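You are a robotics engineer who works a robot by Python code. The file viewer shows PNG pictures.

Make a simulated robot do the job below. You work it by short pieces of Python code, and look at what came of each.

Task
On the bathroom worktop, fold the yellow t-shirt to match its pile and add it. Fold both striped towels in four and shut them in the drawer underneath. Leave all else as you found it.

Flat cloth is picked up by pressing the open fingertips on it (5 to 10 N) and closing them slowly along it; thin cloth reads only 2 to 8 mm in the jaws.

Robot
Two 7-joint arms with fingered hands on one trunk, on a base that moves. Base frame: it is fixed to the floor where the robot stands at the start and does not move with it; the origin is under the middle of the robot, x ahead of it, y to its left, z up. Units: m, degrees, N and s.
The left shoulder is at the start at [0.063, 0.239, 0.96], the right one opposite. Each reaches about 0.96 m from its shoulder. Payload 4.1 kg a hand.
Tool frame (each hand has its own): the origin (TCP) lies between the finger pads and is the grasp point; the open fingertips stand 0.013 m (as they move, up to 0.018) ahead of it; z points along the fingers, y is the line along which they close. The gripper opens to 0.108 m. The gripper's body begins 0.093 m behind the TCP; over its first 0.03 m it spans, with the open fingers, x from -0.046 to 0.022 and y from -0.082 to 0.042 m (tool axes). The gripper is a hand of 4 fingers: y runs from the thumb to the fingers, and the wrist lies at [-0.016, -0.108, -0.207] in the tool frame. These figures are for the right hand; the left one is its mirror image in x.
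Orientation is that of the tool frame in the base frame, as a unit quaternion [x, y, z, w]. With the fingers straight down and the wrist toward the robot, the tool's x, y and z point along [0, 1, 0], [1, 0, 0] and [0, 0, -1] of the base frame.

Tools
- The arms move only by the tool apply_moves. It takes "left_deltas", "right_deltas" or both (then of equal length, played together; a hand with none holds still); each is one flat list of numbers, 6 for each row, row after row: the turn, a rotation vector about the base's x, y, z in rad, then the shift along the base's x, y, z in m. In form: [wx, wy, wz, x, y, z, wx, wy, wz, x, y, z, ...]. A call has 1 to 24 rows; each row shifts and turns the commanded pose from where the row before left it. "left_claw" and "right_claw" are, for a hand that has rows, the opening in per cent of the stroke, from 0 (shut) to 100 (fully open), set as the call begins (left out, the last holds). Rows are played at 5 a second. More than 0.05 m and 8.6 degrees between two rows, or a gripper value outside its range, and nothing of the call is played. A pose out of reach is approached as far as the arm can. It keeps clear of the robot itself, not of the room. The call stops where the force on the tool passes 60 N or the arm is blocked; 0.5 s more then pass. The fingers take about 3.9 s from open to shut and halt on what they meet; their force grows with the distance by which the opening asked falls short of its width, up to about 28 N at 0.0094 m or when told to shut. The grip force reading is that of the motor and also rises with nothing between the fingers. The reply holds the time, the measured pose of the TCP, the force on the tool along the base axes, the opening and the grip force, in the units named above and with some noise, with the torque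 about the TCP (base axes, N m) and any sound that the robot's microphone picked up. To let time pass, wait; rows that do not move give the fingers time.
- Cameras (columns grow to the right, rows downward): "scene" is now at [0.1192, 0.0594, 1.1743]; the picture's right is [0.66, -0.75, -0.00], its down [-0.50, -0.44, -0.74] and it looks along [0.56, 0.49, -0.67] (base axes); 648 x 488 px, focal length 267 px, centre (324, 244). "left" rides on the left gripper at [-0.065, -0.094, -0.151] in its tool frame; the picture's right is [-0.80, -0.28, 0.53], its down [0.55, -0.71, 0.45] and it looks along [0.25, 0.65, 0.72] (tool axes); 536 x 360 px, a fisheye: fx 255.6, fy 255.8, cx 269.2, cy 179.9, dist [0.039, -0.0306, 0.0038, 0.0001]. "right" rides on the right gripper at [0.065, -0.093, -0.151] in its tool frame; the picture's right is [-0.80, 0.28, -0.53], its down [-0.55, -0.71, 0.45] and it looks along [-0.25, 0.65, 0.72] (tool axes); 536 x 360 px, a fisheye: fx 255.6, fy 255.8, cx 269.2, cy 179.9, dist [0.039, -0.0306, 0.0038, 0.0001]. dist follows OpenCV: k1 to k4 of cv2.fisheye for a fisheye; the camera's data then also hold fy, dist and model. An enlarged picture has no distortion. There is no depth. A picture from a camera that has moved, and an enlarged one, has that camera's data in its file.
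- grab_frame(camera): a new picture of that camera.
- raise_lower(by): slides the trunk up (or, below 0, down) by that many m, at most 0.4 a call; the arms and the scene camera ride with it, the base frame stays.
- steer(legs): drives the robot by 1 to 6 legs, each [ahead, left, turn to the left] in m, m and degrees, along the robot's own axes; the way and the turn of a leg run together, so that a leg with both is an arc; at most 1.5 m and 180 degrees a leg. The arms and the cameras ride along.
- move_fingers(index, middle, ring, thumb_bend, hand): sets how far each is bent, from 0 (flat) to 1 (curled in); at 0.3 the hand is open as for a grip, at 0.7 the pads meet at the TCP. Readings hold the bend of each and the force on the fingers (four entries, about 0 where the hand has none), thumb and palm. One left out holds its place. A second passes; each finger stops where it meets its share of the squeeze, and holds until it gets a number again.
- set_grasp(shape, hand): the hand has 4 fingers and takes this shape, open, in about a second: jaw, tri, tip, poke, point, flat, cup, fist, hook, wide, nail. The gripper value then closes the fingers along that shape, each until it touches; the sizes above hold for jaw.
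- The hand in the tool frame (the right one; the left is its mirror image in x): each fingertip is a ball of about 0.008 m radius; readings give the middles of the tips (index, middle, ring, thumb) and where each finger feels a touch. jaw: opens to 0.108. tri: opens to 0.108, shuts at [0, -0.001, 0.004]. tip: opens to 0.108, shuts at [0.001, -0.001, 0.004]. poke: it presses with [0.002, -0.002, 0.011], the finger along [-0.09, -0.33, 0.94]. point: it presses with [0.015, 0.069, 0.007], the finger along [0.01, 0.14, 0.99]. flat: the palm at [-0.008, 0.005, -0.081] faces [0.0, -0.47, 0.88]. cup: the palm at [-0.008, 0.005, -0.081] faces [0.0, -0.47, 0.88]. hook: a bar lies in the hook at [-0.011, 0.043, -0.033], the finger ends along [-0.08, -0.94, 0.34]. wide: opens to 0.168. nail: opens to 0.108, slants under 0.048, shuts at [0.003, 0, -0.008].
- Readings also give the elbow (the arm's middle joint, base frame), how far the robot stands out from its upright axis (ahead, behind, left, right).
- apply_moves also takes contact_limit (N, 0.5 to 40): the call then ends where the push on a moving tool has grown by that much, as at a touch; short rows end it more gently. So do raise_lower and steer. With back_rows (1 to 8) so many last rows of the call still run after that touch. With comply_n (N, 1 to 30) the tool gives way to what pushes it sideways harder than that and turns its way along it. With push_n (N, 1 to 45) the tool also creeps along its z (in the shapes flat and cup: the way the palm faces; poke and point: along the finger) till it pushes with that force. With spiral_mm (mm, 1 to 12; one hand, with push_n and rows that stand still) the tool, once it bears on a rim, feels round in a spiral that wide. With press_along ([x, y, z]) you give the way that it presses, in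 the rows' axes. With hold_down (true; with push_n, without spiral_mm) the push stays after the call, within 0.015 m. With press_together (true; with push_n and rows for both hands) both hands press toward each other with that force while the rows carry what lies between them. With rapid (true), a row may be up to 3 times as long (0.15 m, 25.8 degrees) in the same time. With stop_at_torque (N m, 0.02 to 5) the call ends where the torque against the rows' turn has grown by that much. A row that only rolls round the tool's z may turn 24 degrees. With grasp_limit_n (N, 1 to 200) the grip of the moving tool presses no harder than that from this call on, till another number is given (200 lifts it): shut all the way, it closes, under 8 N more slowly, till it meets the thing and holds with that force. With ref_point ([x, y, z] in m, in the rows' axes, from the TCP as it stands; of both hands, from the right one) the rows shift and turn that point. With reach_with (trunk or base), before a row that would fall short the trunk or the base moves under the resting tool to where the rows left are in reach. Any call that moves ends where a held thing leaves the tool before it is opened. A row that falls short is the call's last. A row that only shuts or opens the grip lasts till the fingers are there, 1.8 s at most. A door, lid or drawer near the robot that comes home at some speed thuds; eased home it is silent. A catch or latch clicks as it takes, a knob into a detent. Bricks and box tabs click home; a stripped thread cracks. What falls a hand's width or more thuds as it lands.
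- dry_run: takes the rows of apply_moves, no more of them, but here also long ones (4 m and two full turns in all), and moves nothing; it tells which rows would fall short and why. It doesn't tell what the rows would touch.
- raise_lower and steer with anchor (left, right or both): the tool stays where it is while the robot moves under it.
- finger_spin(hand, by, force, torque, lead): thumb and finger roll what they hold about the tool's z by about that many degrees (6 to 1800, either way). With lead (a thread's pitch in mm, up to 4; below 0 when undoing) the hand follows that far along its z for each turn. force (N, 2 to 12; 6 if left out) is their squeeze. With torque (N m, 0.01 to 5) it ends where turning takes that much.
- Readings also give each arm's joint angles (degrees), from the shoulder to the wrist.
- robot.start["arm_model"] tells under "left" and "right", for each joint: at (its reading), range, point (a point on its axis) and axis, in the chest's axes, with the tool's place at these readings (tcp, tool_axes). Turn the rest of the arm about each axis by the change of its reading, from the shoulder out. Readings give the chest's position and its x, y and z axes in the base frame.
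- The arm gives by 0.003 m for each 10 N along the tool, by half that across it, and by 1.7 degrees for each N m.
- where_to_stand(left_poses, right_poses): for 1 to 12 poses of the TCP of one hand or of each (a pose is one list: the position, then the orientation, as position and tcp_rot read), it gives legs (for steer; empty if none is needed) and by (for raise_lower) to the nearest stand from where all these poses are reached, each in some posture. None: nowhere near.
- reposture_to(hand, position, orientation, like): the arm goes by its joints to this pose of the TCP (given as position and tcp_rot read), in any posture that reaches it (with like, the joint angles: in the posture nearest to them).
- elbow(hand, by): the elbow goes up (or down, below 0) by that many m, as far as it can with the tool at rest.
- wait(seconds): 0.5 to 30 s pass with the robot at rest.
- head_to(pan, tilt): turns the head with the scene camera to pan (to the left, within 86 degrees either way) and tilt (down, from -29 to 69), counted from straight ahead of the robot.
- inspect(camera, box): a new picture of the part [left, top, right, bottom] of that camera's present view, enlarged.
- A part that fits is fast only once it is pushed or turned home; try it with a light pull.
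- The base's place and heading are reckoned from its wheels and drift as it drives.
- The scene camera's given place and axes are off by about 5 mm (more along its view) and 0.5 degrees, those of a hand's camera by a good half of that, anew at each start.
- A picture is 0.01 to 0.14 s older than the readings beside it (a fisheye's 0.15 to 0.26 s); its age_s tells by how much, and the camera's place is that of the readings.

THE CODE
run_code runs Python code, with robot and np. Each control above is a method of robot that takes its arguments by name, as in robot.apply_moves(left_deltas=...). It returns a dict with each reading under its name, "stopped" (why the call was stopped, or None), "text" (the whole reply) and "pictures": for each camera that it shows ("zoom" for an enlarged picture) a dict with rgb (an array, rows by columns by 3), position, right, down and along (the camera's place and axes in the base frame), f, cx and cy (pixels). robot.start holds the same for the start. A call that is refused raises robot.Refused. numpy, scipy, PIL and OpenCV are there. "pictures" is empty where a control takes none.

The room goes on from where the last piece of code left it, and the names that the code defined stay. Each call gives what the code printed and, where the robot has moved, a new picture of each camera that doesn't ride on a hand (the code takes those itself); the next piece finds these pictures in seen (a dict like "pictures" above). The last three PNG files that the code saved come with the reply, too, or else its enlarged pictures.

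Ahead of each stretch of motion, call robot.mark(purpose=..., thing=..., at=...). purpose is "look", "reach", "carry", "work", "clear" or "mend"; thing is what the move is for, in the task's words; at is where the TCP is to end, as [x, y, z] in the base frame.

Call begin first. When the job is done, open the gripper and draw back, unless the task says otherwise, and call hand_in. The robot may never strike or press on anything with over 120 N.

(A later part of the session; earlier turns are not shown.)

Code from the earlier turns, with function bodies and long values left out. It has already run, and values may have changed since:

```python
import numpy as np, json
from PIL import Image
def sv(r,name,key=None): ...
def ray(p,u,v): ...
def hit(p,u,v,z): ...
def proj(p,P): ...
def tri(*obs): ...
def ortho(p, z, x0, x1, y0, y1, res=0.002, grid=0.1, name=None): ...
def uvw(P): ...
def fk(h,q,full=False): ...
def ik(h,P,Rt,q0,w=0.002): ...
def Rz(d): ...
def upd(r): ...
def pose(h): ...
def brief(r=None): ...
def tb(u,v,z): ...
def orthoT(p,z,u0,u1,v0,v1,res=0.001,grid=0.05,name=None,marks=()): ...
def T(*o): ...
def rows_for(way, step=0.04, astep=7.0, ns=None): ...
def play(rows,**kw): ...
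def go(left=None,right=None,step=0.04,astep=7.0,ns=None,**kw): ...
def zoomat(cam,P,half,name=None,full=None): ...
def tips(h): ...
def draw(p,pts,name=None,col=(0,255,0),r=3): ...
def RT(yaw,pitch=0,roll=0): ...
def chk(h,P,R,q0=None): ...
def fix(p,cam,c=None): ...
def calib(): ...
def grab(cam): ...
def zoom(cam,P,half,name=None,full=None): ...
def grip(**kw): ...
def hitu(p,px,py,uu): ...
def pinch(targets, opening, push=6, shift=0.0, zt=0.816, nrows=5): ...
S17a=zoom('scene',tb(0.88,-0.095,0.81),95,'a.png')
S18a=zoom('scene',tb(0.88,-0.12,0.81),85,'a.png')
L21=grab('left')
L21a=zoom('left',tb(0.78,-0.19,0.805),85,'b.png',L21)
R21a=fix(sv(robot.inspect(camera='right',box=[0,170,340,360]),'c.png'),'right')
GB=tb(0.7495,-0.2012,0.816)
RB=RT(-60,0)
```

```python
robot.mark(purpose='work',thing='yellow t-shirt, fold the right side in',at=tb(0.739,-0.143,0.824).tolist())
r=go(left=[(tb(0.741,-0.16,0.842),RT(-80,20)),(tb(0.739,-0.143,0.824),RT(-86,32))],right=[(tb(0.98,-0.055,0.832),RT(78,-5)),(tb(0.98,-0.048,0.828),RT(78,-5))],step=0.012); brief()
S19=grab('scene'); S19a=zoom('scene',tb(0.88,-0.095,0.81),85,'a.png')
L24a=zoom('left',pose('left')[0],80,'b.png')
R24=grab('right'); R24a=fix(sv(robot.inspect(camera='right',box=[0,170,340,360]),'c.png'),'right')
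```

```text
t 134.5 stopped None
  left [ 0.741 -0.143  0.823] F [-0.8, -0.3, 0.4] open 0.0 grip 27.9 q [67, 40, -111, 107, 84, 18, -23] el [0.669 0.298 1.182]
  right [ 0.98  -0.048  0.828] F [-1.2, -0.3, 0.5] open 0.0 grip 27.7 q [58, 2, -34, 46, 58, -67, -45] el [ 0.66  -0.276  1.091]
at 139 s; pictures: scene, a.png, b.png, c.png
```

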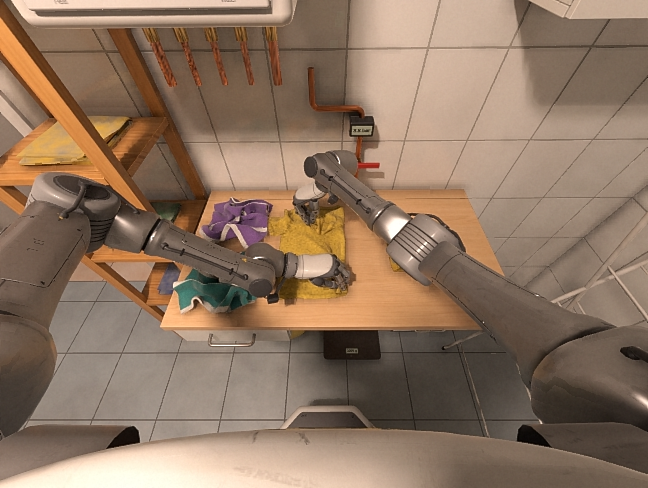

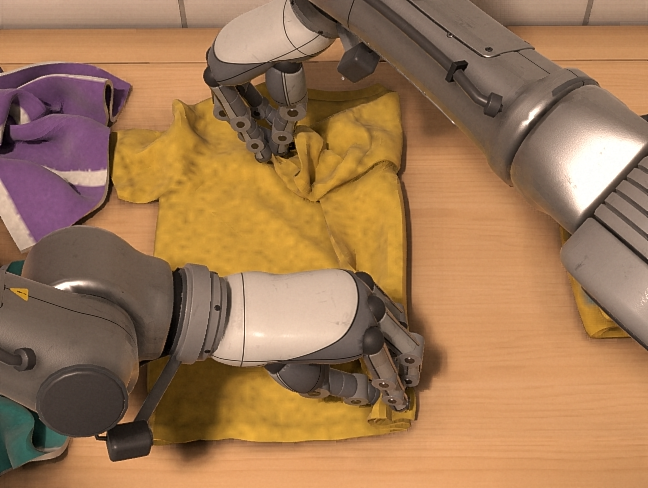

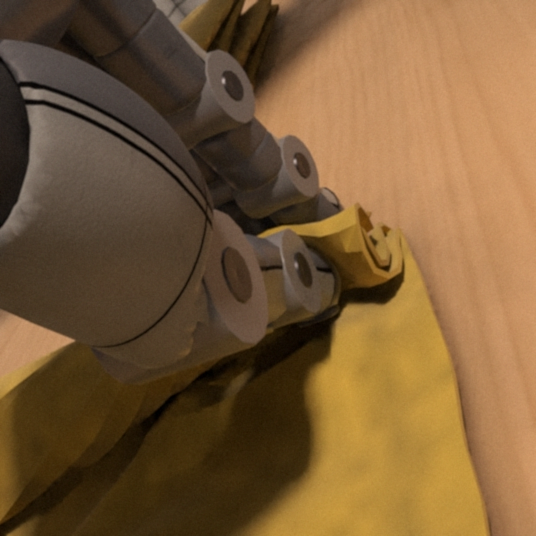

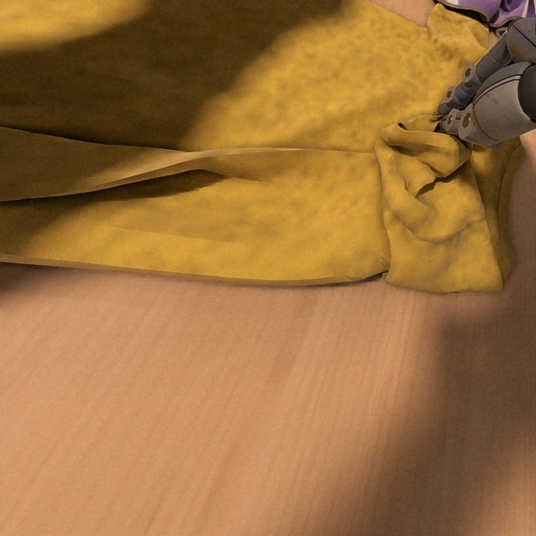

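```python
orthoT(S19a,0.806,0.66,1.12,-0.25,0.12,res=0.0007,grid=0.05,name='a.png');
print([uvw(hit(S19a,*p,0.806)) for p in [(150,441),(410,432),(418,400),(407,300),(404,190),(398,92),(157,205)]])
```

```text
[array([0.708, 0.032, 0.806]), array([ 0.714, -0.156,  0.806]), array([ 0.74 , -0.164,  0.806]), array([ 0.828, -0.16 ,  0.806]), array([ 0.942, -0.164,  0.806]), array([ 1.061, -0.164,  0.806]), array([0.927, 0.048, 0.806])]
at 139 s; pictures: a.png
```

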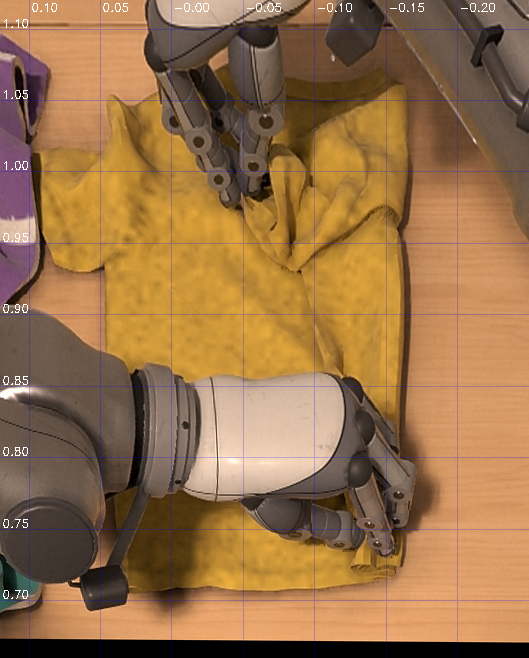

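```python
r=go(left=(tb(0.741,-0.158,0.826),RT(-86,32)),step=0.008); brief()
robot.mark(purpose='clear',thing='yellow t-shirt',at=tb(0.78,0.0,0.92).tolist())
PLn,RLn=pose('left');PRn,RRn=pose('right')
r=go(left=(PLn+np.array([0,0,0.003]),None),right=(PRn+np.array([0,0,0.003]),None),ns=[5],left_claw=25,right_claw=25)
r=go(left=[(tb(0.741,-0.135,0.855),RT(-86,28)),(tb(0.80,0.0,0.93),RT(-75,15)),(tb(0.88,0.12,0.96),RT(-65,8))],right=[(tb(0.978,-0.04,0.87),RT(76,-2)),(tb(0.92,-0.14,0.95),RT(70,0)),(tb(0.80,-0.28,0.97),RT(65,0))],step=[0.02,0.04,0.045]); brief()
S20=grab('scene'); S20a=zoom('scene',tb(0.88,-0.07,0.81),80,'a.png')
orthoT(S20a,0.806,0.66,1.12,-0.25,0.15,res=0.0007,grid=0.05,name='b.png');
L25=grab('left'); R25=grab('right'); Image.fromarray(np.vstack([L25['rgb'],R25['rgb']])).save('c.png')
```

```text
t 143.5 stopped None
  left [ 0.74  -0.158  0.826] F [-0.5, 0.5, 1.0] open 0.0 grip 28.1 q [67, 39, -109, 106, 86, 16, -24] el [0.672 0.29  1.178]
  right [ 0.98  -0.048  0.828] F [0.0, -0.6, -0.8] open 0.0 grip 28.1 q [58, 2, -34, 46, 58, -67, -45] el [ 0.66  -0.276  1.091]
t 149.4 stopped None
  left [0.88  0.12  0.961] F [-0.5, -0.3, 1.4] open 0.0281 grip 0.0 q [83, 69, -103, 107, 119, -18, -35] el [0.6   0.413 1.345]
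  right [ 0.8  -0.28  0.97] F [0.9, 0.1, 0.3] open 0.0273 grip 0.1 q [25, 36, -17, 124, 63, -89, -13] el [ 0.508 -0.542  1.01 ]
at 149 s; pictures: scene, a.png, b.png, c.png
```

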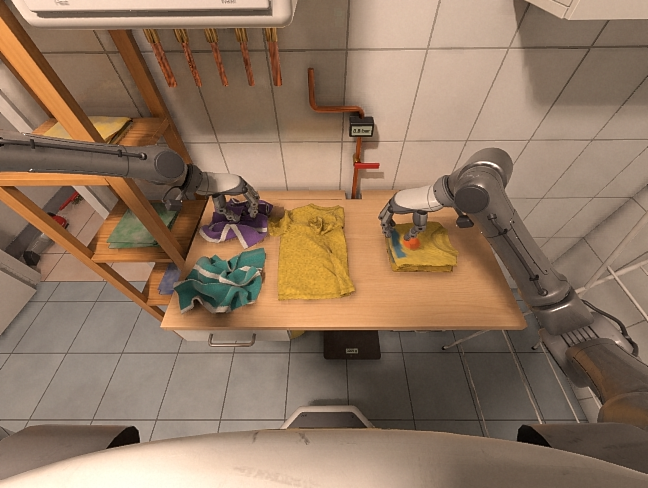

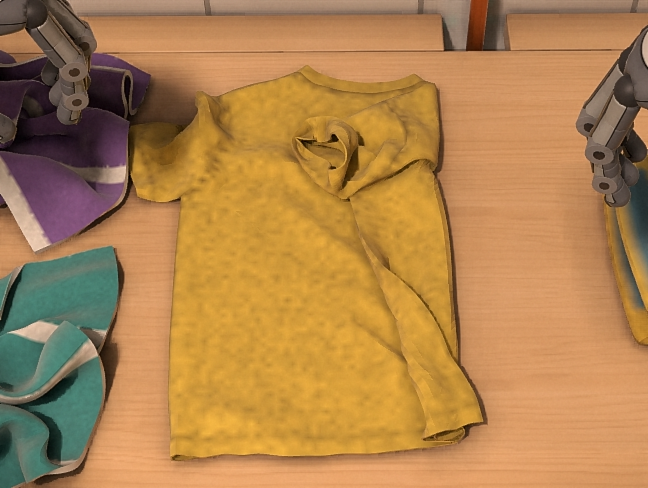

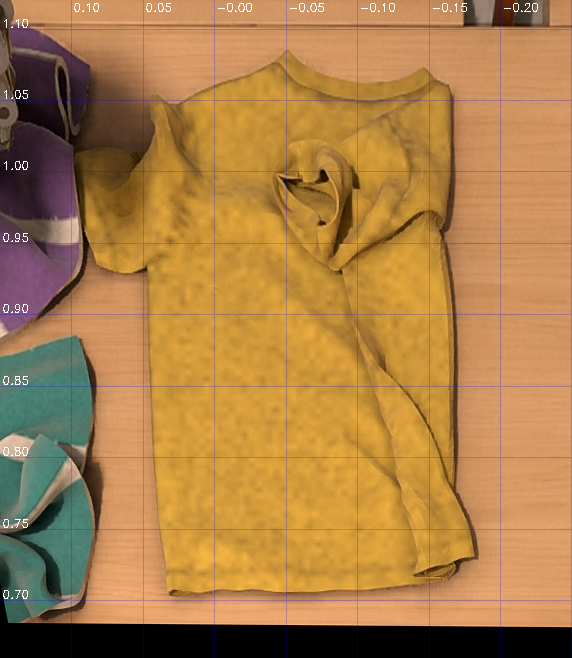

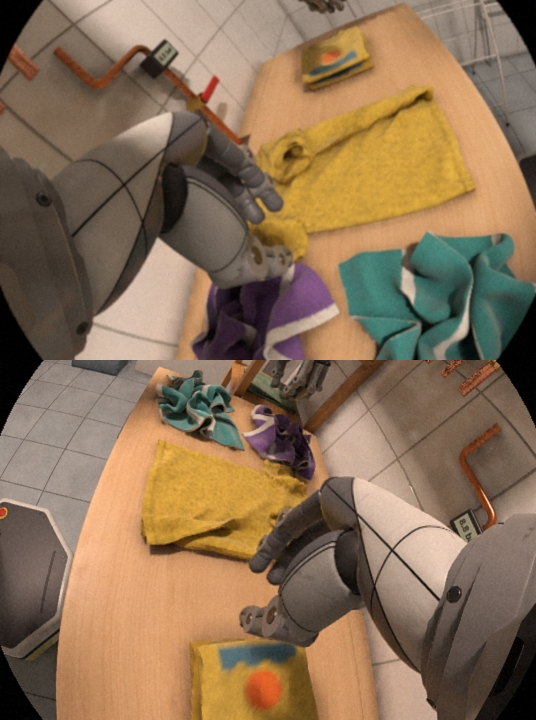

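```python
S20b=zoom('scene',tb(0.98,0.04,0.81),36,'a.png')
R25a=zoom('right',tb(0.98,0.03,0.81),45,'b.png',R25)
L25a=zoom('left',tb(0.97,0.03,0.81),60,'c.png',L25)
```

```text
at 149 s; pictures: a.png, b.png, c.png
```

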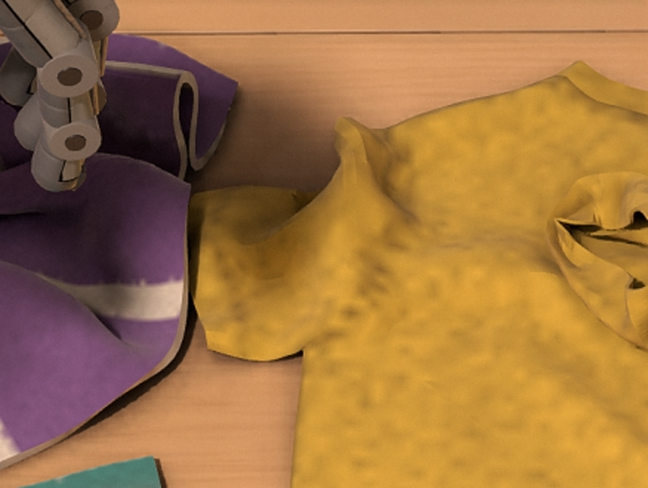

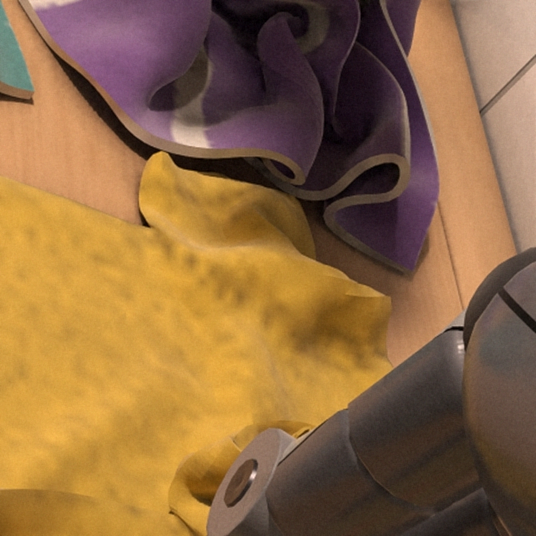

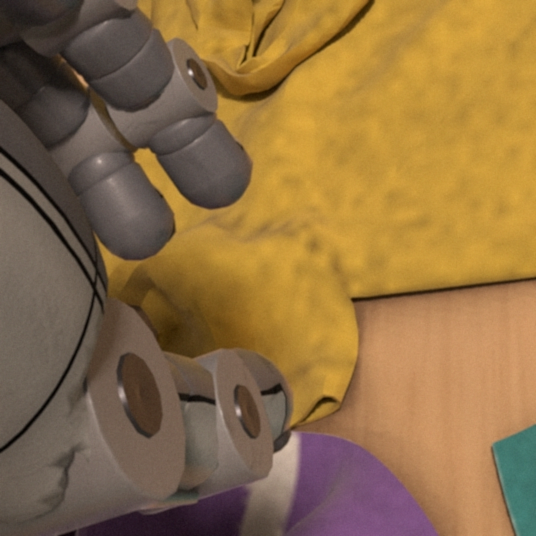

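```python
robot.mark(purpose='work',thing='yellow t-shirt, smooth the folded sleeve',at=tb(0.975,-0.035,0.826).tolist())
RS=RT(80,10)
r=go(right=[(tb(0.93,-0.17,0.90),RT(75,8)),(tb(0.975,-0.115,0.845),RS),(tb(0.975,-0.10,0.828),RS),(tb(0.975,-0.04,0.826),RS),(tb(0.972,-0.025,0.84),RS),(tb(0.93,-0.04,0.89),RT(80,5))],step=[0.045,0.035,0.015,0.012,0.015,0.035],right_claw=8); brief()
GA2=tb(0.729,0.007,0.816); RA2=RT(88,0)
GS=tb(0.984,0.058,0.816); RSl=RT(-78,-6)
chk('left',GS,RSl);chk('right',GA2,RA2)
S21=grab('scene'); S21a=zoom('scene',tb(0.88,-0.07,0.81),80,'a.png')
R26=grab('right'); R26a=zoom('right',tb(0.98,-0.05,0.81),80,'b.png',R26)
```

```text
t 154.6 stopped None
  left [0.88  0.12  0.961] F [-0.2, 0.7, 0.5] open 0.0281 grip 0.0 q [84, 69, -103, 108, 119, -17, -35] el [0.6   0.413 1.347]
  right [ 0.93  -0.04   0.891] F [0.1, -1.3, -0.6] open 0.0091 grip 0.1 q [48, 12, -36, 77, 62, -70, -34] el [ 0.636 -0.356  1.049]
left [0.984 0.058 0.816] q [72, 33, -91, 56, 122, -44, -59] err 0.0 0.0 elbow [0.7   0.242 1.203] wrist [0.982 0.145 1.033]
right [0.729 0.007 0.816] q [30, 10, -51, 102, 45, -74, -22] err 0.0 0.0 elbow [ 0.535 -0.367  0.958] wrist [ 0.741 -0.102  1.023]
at 155 s; pictures: scene, a.png, b.png
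```

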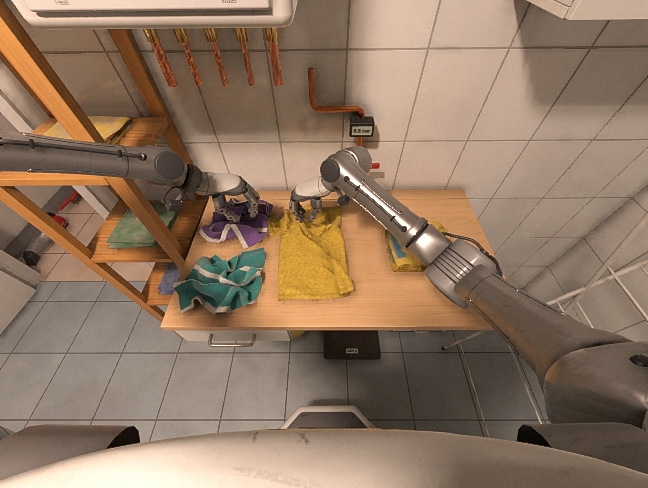

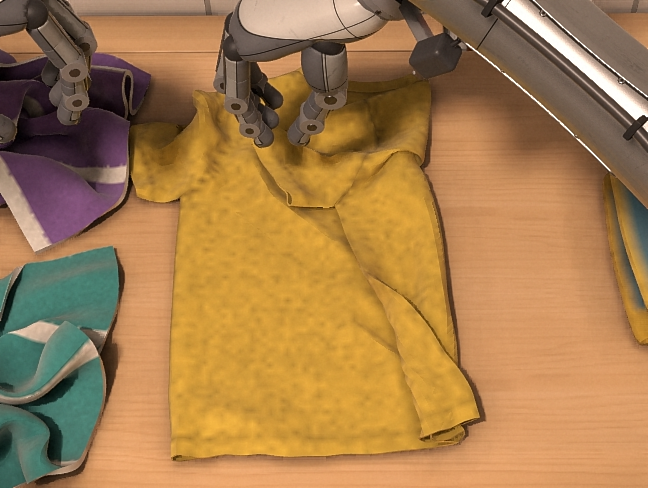

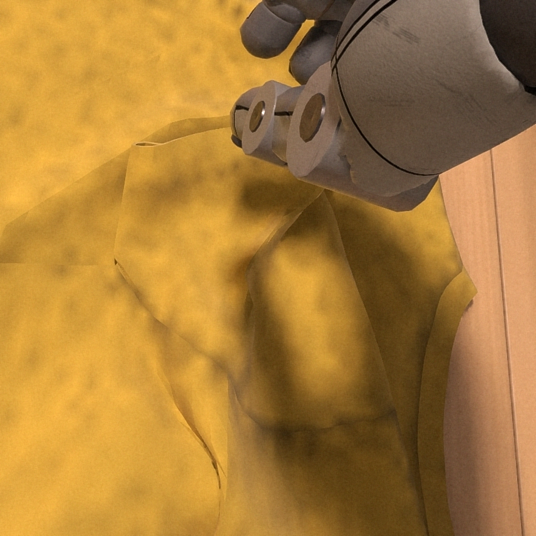

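```python
print([uvw(hit(S21a,*p,0.806)) for p in [(430,85),(429,130),(422,165),(440,215),(452,300),(458,360),(465,435),(171,458),(178,205)]])
robot.mark(purpose='reach',thing='yellow t-shirt, left sleeve and left hem corner',at=GS.tolist())
r=go(left=[(tb(0.96,0.075,0.90),RT(-75,0)),(GS+np.array([0,0,0.035]),RSl)],right=[(tb(0.78,-0.01,0.89),RT(86,2)),(GA2+np.array([0,0,0.025]),RA2)],step=[0.045,0.03],left_claw=29,right_claw=31); brief()
L27=grab('left'); L27a=zoom('left',GS,65,None,L27); tp=tips('left'); tp[:,2]=0.807; draw(L27a,tp,'a.png',r=8); print([uvw(t) for t in tp])
R27=grab('right'); R27a=zoom('right',GA2,65,None,R27); tp=tips('right'); tp[:,2]=0.803; draw(R27a,tp,'b.png',r=8); print([uvw(t) for t in tp])
```

```text
[array([ 1.058, -0.159,  0.806]), array([ 1.005, -0.156,  0.806]), array([ 0.966, -0.149,  0.806]), array([ 0.913, -0.161,  0.806]), array([ 0.832, -0.166,  0.806]), array([ 0.78 , -0.167,  0.806]), array([ 0.721, -0.168,  0.806]), array([0.705, 0.033, 0.806]), array([0.926, 0.049, 0.806])]
t 157.2 stopped None
  left [0.985 0.058 0.851] F [-0.9, 0.1, 1.3] open 0.0315 grip 0.1 q [74, 37, -91, 62, 120, -45, -54] el [0.697 0.26  1.229]
  right [0.73  0.007 0.84 ] F [0.3, 0.0, 0.6] open 0.0328 grip 0.1 q [32, 13, -52, 106, 46, -75, -18] el [ 0.548 -0.378  0.97 ]
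[array([0.981, 0.035, 0.807]), array([1.   , 0.038, 0.807]), array([1.016, 0.04 , 0.807]), array([0.981, 0.081, 0.807])]
[array([0.723, 0.031, 0.803]), array([0.74 , 0.031, 0.803]), array([0.757, 0.031, 0.803]), array([ 0.731, -0.018,  0.803])]
at 157 s; pictures: scene, a.png, b.png
```

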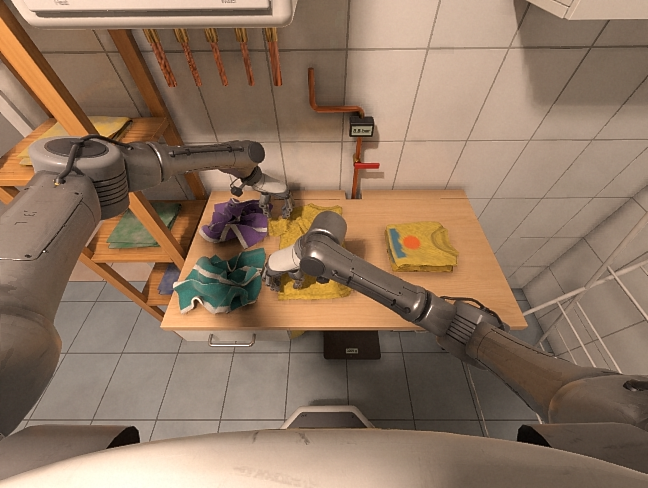

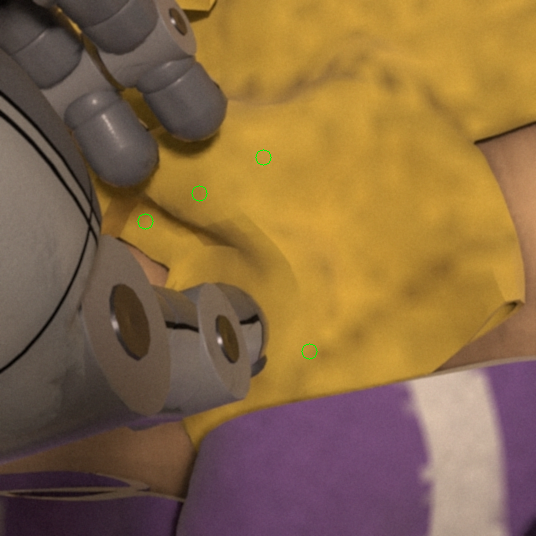

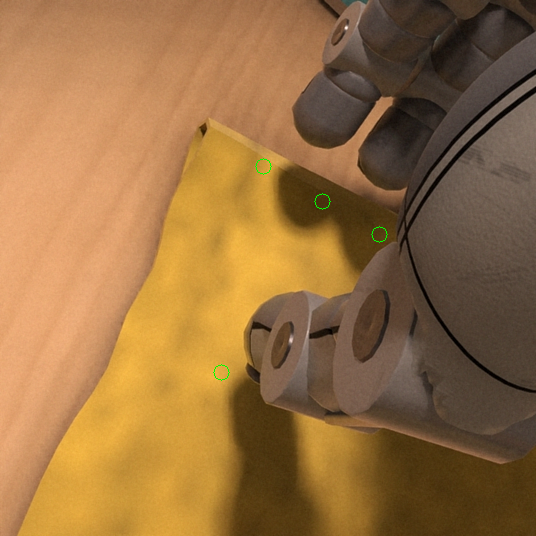

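```python
GA2=tb(0.728,0.0075,0.816)
r=pinch({'left':(GS,RSl),'right':(GA2,RA2)},31,shift={'left':0.010,'right':-0.010},push=7,zt=0.817)
robot.mark(purpose='work',thing='yellow t-shirt, fold the left side in',at=tb(0.982,-0.036,0.832).tolist())
r=go(left=(tb(0.984,0.035,0.85),RT(-78,-6)),right=(tb(0.729,-0.008,0.836),RT(88,8)),step=0.012); brief()
L28a=zoom('left',pose('left')[0],80,'a.png');R28a=zoom('right',pose('right')[0],70,'b.png')
```

```text
t 161.4 stopped None
  left [0.986 0.048 0.815] F [1.0, 0.2, 6.7] open 0.0 grip 14.0 q [72, 33, -90, 56, 120, -44, -58] el [0.698 0.239 1.201]
  right [ 0.727 -0.     0.815] F [-1.9, 0.2, 7.9] open 0.0 grip 24.5 q [31, 13, -53, 104, 46, -72, -20] el [ 0.539 -0.384  0.964]
left [[-0.0096, 0.0021, 0.0047], [0.0092, 0.0013, 0.0049], [0.027, 0.0, 0.0008], [-0.0016, -0.0085, 0.0036]]
right [[0.0089, 0.0022, 0.004], [-0.0091, 0.0026, 0.0046], [-0.027, 0.0003, 0.0009], [-0.0006, -0.0128, 0.0041]]
t 163.1 stopped None
  left [0.984 0.036 0.848] F [-0.4, 0.0, -1.3] open 0.0 grip 16.0 q [75, 35, -92, 63, 119, -43, -51] el [0.701 0.248 1.228]
  right [ 0.729 -0.01   0.832] F [0.2, -0.9, -3.1] open 0.0 grip 28.1 q [28, 16, -49, 108, 51, -68, -24] el [ 0.525 -0.408  0.959]
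at 164 s; pictures: scene, a.png, b.png
```

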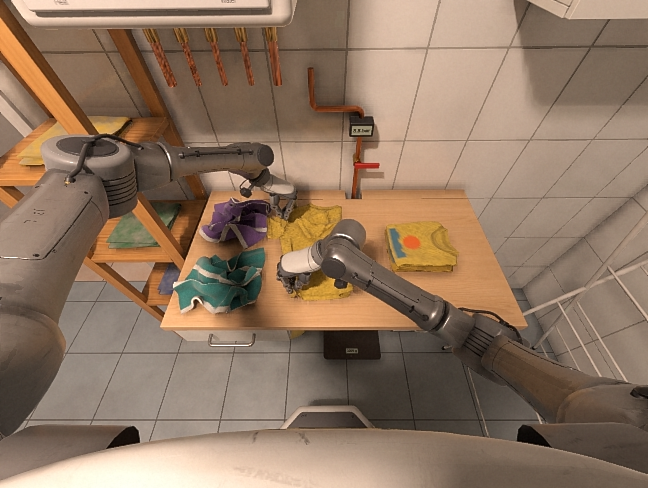

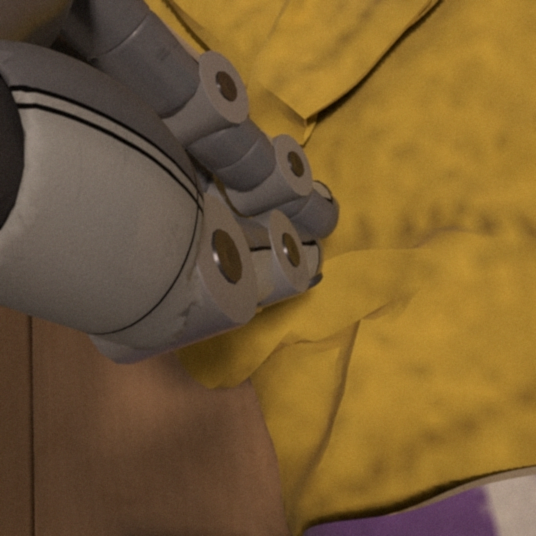

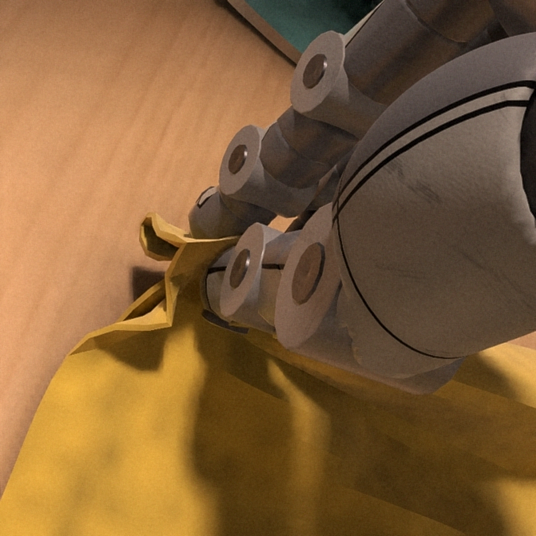

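```python
S22a=zoom('scene',tb(0.98,0.04,0.82),40,'a.png')
R29=grab('right'); Image.fromarray(R29['rgb']).save('b.png')
L29=grab('left'); Image.fromarray(L29['rgb']).save('c.png')
print([uvw(hit(L28a,*p,0.805)) for p in [(295,535),(250,380),(215,388),(530,468),(305,120)]])
```

```text
[array([1.014, 0.096, 0.805]), array([1.02 , 0.055, 0.805]), array([1.032, 0.055, 0.805]), array([0.949, 0.092, 0.805]), array([ 0.985, -0.017,  0.805])]
at 164 s; pictures: a.png, b.png, c.png
```

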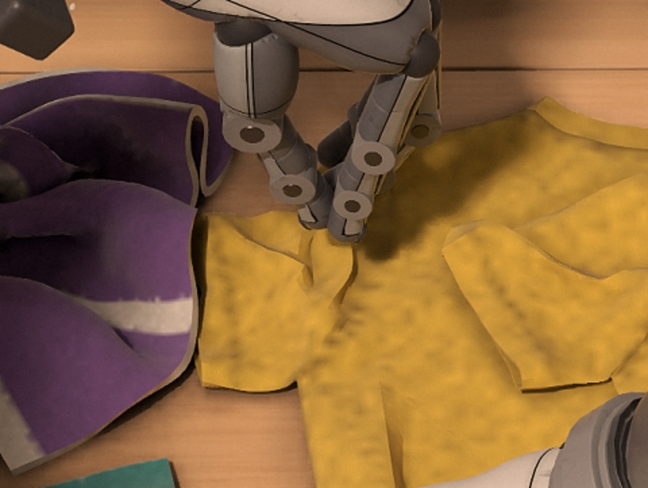

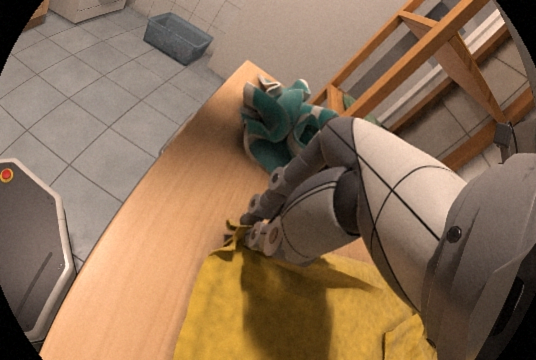

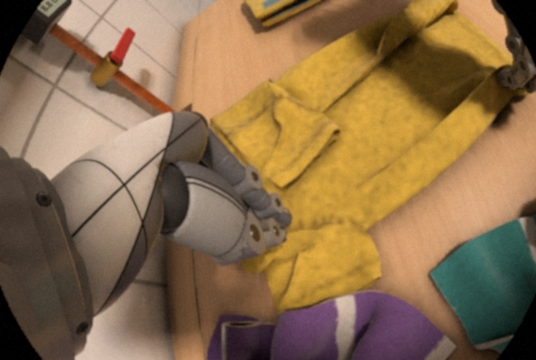

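```python
GS=tb(0.98,0.056,0.817); RSl=RT(-80,4)
robot.mark(purpose='mend',thing='yellow t-shirt, left sleeve',at=GS.tolist())
r=go(left=(GS+np.array([0,0,0.028]),RSl),ns=[6],left_claw=35)
r=pinch({'left':(GS,RSl)},35,shift=0.008,push=8,zt=0.818)
L30a=zoom('left',pose('left')[0],70,'a.png')
r=go(left=(tb(0.982,0.035,0.85),RT(-80,0)),step=0.012); brief()
L31a=zoom('left',pose('left')[0],80,'b.png')
S23a=zoom('scene',tb(0.98,0.04,0.82),40,'c.png')
```

```text
t 171.1 stopped None
  left [0.981 0.048 0.815] F [-1.3, 1.8, 6.5] open 0.0 grip 28.2 q [66, 35, -79, 55, 125, -47, -70] el [0.683 0.262 1.177]
  right [ 0.729 -0.01   0.832] F [0.2, 0.1, -2.8] open 0.0 grip 27.1 q [28, 16, -49, 108, 51, -68, -24] el [ 0.525 -0.408  0.96 ]
left [[-0.0071, 0.003, 0.0051], [0.007, 0.0039, 0.005], [0.0267, 0.0, 0.0015], [-0.0011, -0.011, 0.0026]]
t 173.6 stopped None
  left [0.981 0.035 0.846] F [-0.4, 0.8, -0.6] open 0.0 grip 28.1 q [70, 37, -84, 62, 121, -45, -60] el [0.691 0.266 1.208]
  right [ 0.729 -0.01   0.832] F [-0.9, -0.2, -0.7] open 0.0 grip 27.8 q [28, 16, -49, 108, 51, -68, -24] el [ 0.525 -0.408  0.96 ]
at 175 s; pictures: scene, a.png, b.png, c.png
```

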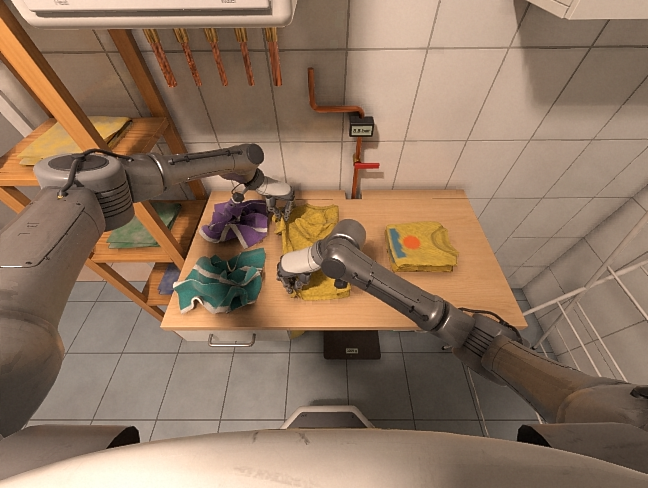

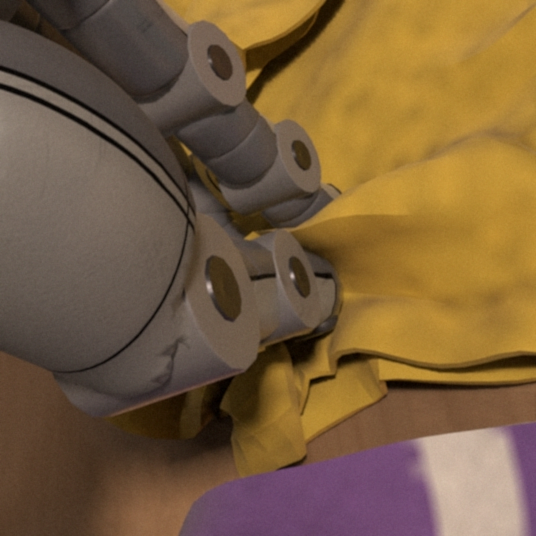

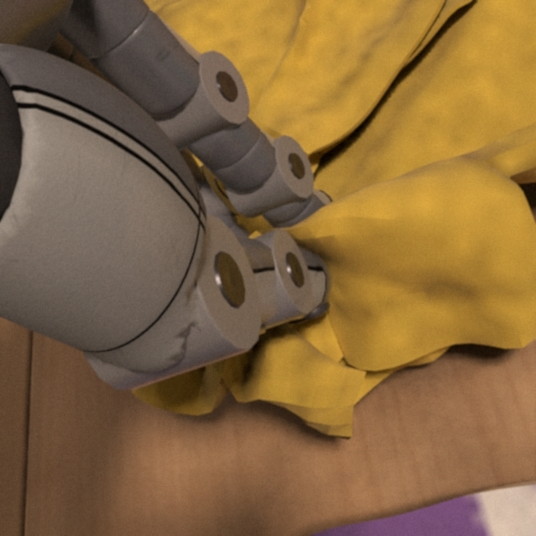

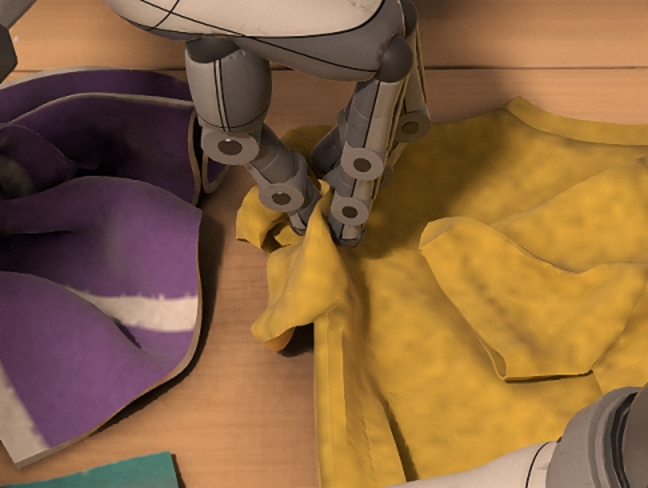

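```python
S23=grab('scene'); S23b=zoom('scene',tb(0.88,-0.07,0.81),80,None,S23)
orthoT(S23b,0.806,0.66,1.12,-0.25,0.15,res=0.0007,grid=0.05,name='a.png');
L31=grab('left'); orthoT(L31,0.806,0.66,1.12,-0.25,0.15,res=0.0007,grid=0.05,name='b.png');
```

```text
at 175 s; pictures: a.png, b.png
```

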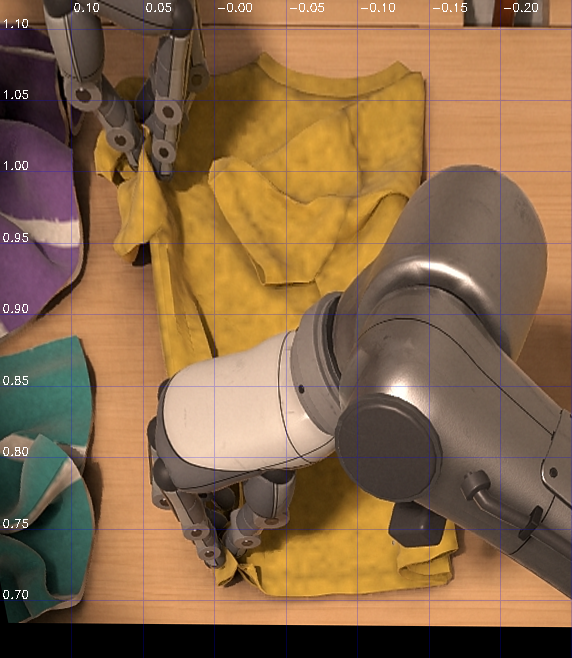

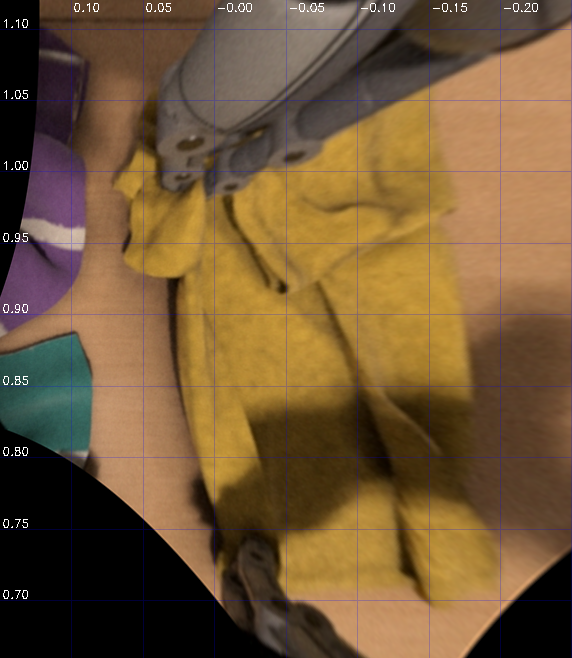

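```python
robot.mark(purpose='work',thing='yellow t-shirt, fold the left side in',at=tb(0.982,-0.02,0.833).tolist())
r=go(left=[(tb(0.982,0.008,0.856),RT(-78,-4)),(tb(0.982,-0.022,0.836),RT(-76,-10))],right=[(tb(0.73,-0.028,0.838),RT(88,22)),(tb(0.731,-0.046,0.824),RT(88,35))],step=0.012); brief()
S24=grab('scene'); S24a=zoom('scene',tb(0.88,-0.07,0.81),80,'a.png',S24)
L32a=zoom('left',pose('left')[0],90,'b.png');R32=grab('right'); Image.fromarray(R32['rgb']).save('c.png')
```

```text
t 177.6 stopped None
  left [ 0.982 -0.022  0.836] F [-0.2, 0.0, 0.1] open 0.0 grip 28.2 q [78, 28, -97, 61, 114, -41, -40] el [0.713 0.199 1.227]
  right [ 0.731 -0.046  0.824] F [1.4, -0.4, 1.3] open 0.0 grip 27.9 q [17, 23, -38, 104, 84, -51, -57] el [ 0.463 -0.462  0.944]
at 178 s; pictures: scene, a.png, b.png, c.png
```

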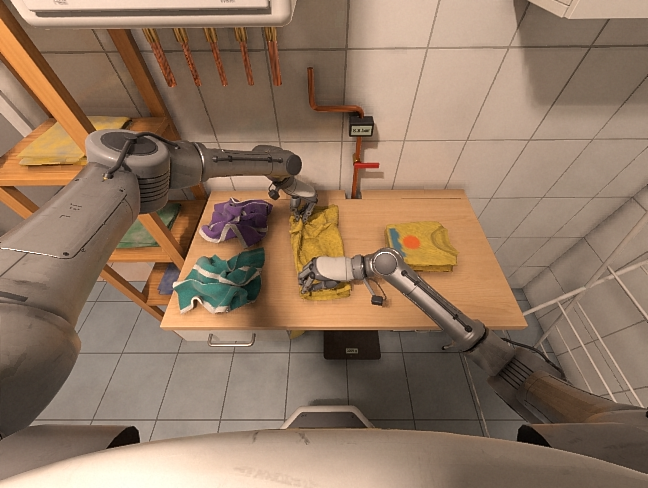

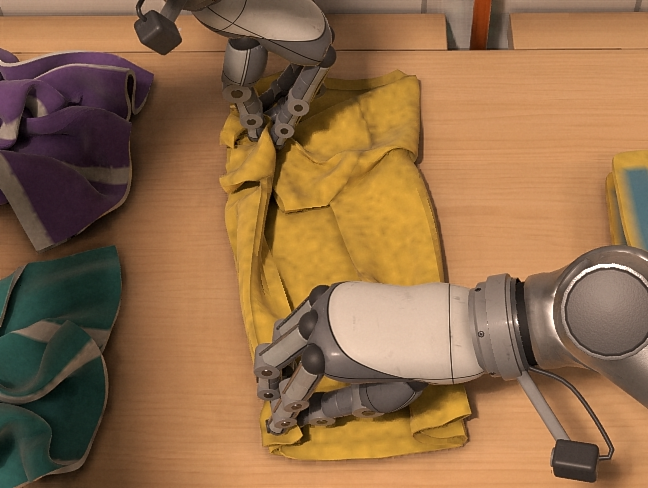

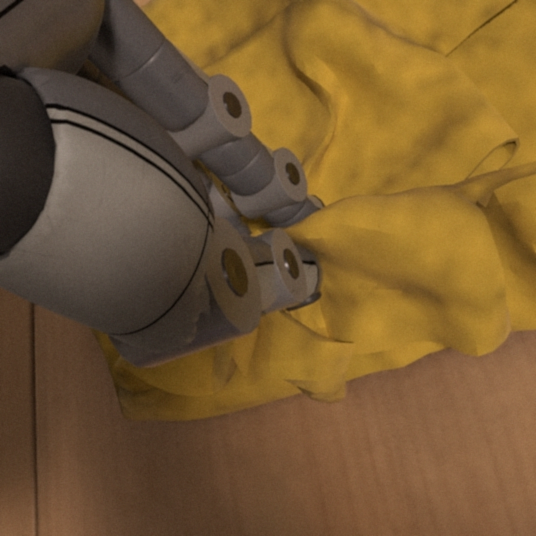

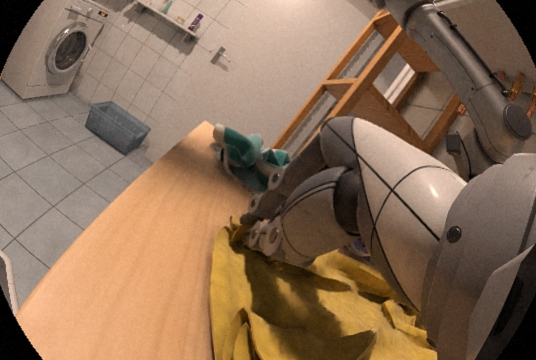

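```python
r=go(right=(tb(0.731,-0.039,0.825),RT(88,35)),step=0.008)
robot.mark(purpose='clear',thing='yellow t-shirt',at=tb(0.96,0.05,0.89).tolist())
PLn,RLn=pose('left');PRn,RRn=pose('right')
r=go(left=(PLn+np.array([0,0,0.003]),None),right=(PRn+np.array([0,0,0.003]),None),ns=[5],left_claw=22,right_claw=22)
r=go(left=[(tb(0.982,-0.025,0.868),RT(-76,-6)),(tb(0.975,0.05,0.885),RT(-78,8))],right=[(tb(0.731,-0.065,0.855),RT(88,30)),(tb(0.82,-0.24,0.94),RT(55,10))],step=[0.02,0.04],left_claw=22); brief()
S25=grab('scene'); S25a=zoom('scene',tb(0.88,-0.07,0.81),80,'a.png',S25)
orthoT(S25a,0.808,0.66,1.12,-0.25,0.15,res=0.0007,grid=0.05,name='b.png');
L33=grab('left'); L33a=zoom('left',tb(0.97,-0.02,0.82),80,'c.png',L33)
```

```text
t 182.8 stopped None
  left [0.974 0.05  0.885] F [0.9, -0.5, -0.1] open 0.0247 grip 0.1 q [69, 45, -80, 70, 127, -43, -62] el [0.672 0.312 1.221]
  right [ 0.82 -0.24  0.94] F [-0.4, -0.7, -1.3] open 0.0237 grip 0.2 q [22, 38, -27, 123, 52, -69, -3] el [ 0.486 -0.55   1.004]
at 183 s; pictures: scene, a.png, b.png, c.png
```

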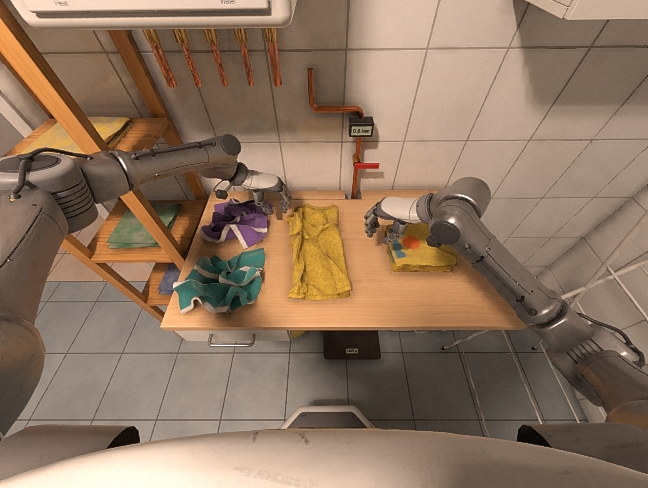

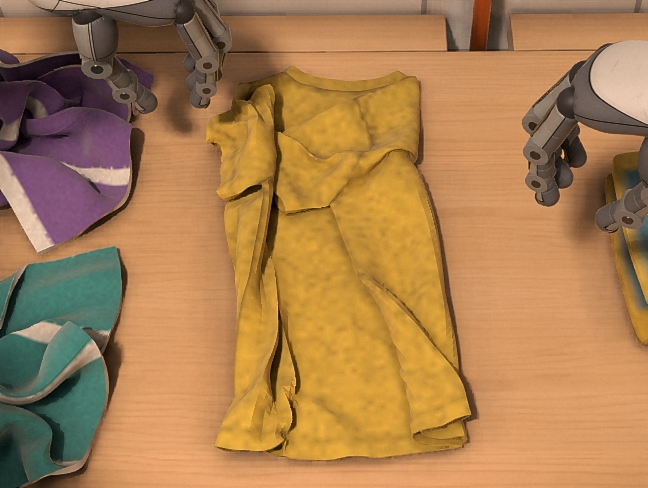

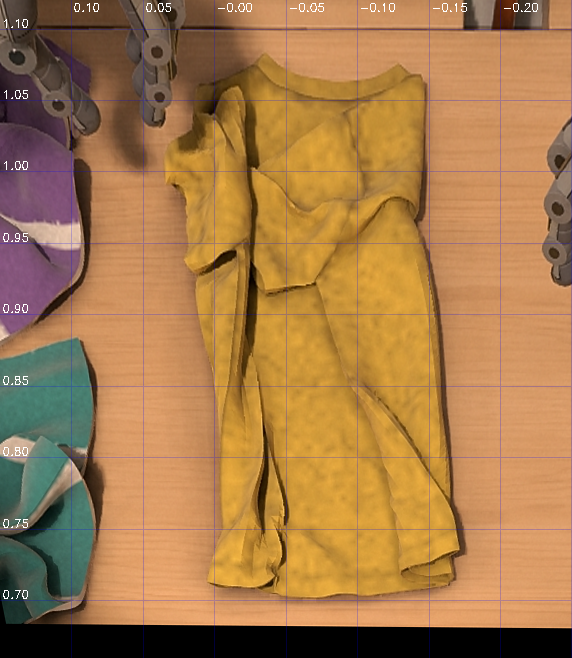

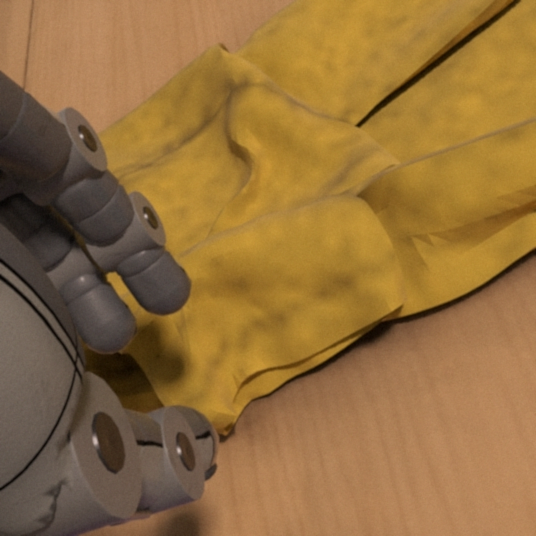

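```python
print('cuff bottom',T((S25a,217,193),(L33a,403,308)),'cuff top',T((S25a,206,140),(L33a,222,435)),'mid',T((S25a,221,150),(L33a,240,385)))
print('ridge',T((S25a,272,175),(L33a,362,197)))
R33=grab('right'); R33a=zoom('right',tb(0.8,-0.08,0.81),110,'a.png',R33)
L33b=zoom('left',tb(0.76,-0.02,0.81),60,'b.png',L33)
S25b=zoom('scene',tb(0.97,-0.01,0.82),30,'c.png')
```

```text
cuff bottom (array([0.926, 0.018, 0.82 ]), [0.0006, 0.0006]) cuff top (array([0.994, 0.034, 0.809]), [0.0008, 0.0008]) mid (array([0.984, 0.02 , 0.81 ]), [0.002, 0.002])
ridge (array([ 0.929, -0.024,  0.83 ]), [0.0057, 0.0057])
at 183 s; pictures: a.png, b.png, c.png
```

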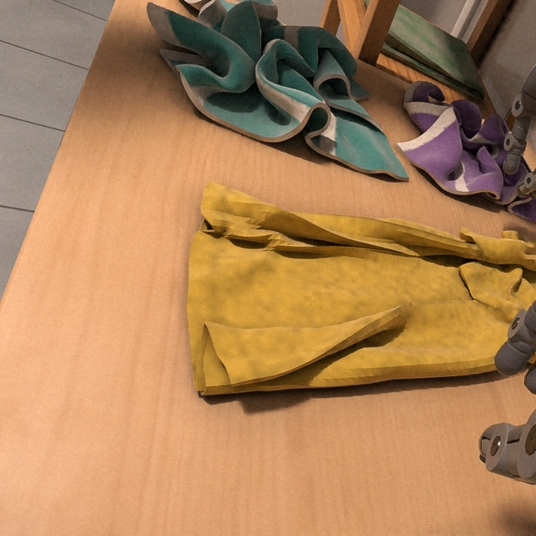

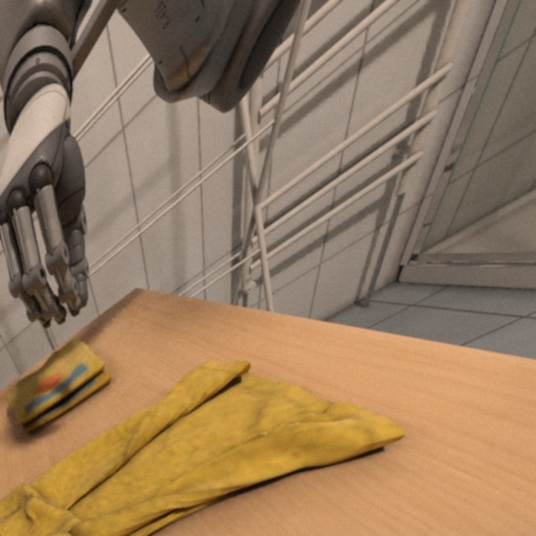

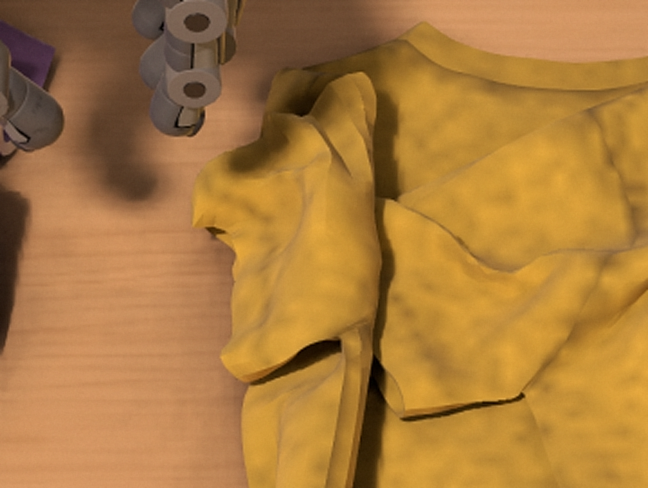

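```python
RF=RT(-86,32)
thumb=np.array([0.0035,-0.0346,0.003])
def at_thumb(u,v,z,R=RF,t=thumb): return (tb(u,v,z)-R@t,R)
path=[at_thumb(0.955,0.05,0.825),at_thumb(0.955,0.04,0.8115),at_thumb(0.955,0.023,0.8115),at_thumb(0.957,0.012,0.824),at_thumb(0.96,-0.005,0.836),at_thumb(0.963,-0.03,0.838)]
chk('left',*path[2])
robot.mark(purpose='work',thing='yellow t-shirt, turn the left sleeve inward',at=path[-1][0].tolist())
r=go(left=path,step=[0.02,0.01,0.008,0.008,0.01,0.012],left_claw=50); brief()
S26a=zoom('scene',tb(0.95,-0.04,0.82),45,'a.png')
L34a=zoom('left',tb(0.96,-0.03,0.83),90,'b.png')
```

```text
left [ 0.953 -0.005  0.832] q [55, 30, -55, 43, 139, -63, -97] err 0.0 0.0 elbow [0.659 0.252 1.112] wrist [0.955 0.197 0.951]
t 186.9 stopped None
  left [ 0.963 -0.058  0.859] F [-0.3, 0.4, 1.7] open 0.0512 grip 0.1 q [57, 29, -56, 50, 138, -57, -91] el [0.665 0.243 1.121]
  right [ 0.82 -0.24  0.94] F [0.3, -0.8, -1.3] open 0.0237 grip 0.2 q [22, 38, -27, 123, 52, -69, -3] el [ 0.487 -0.55   1.004]
at 187 s; pictures: scene, a.png, b.png
```

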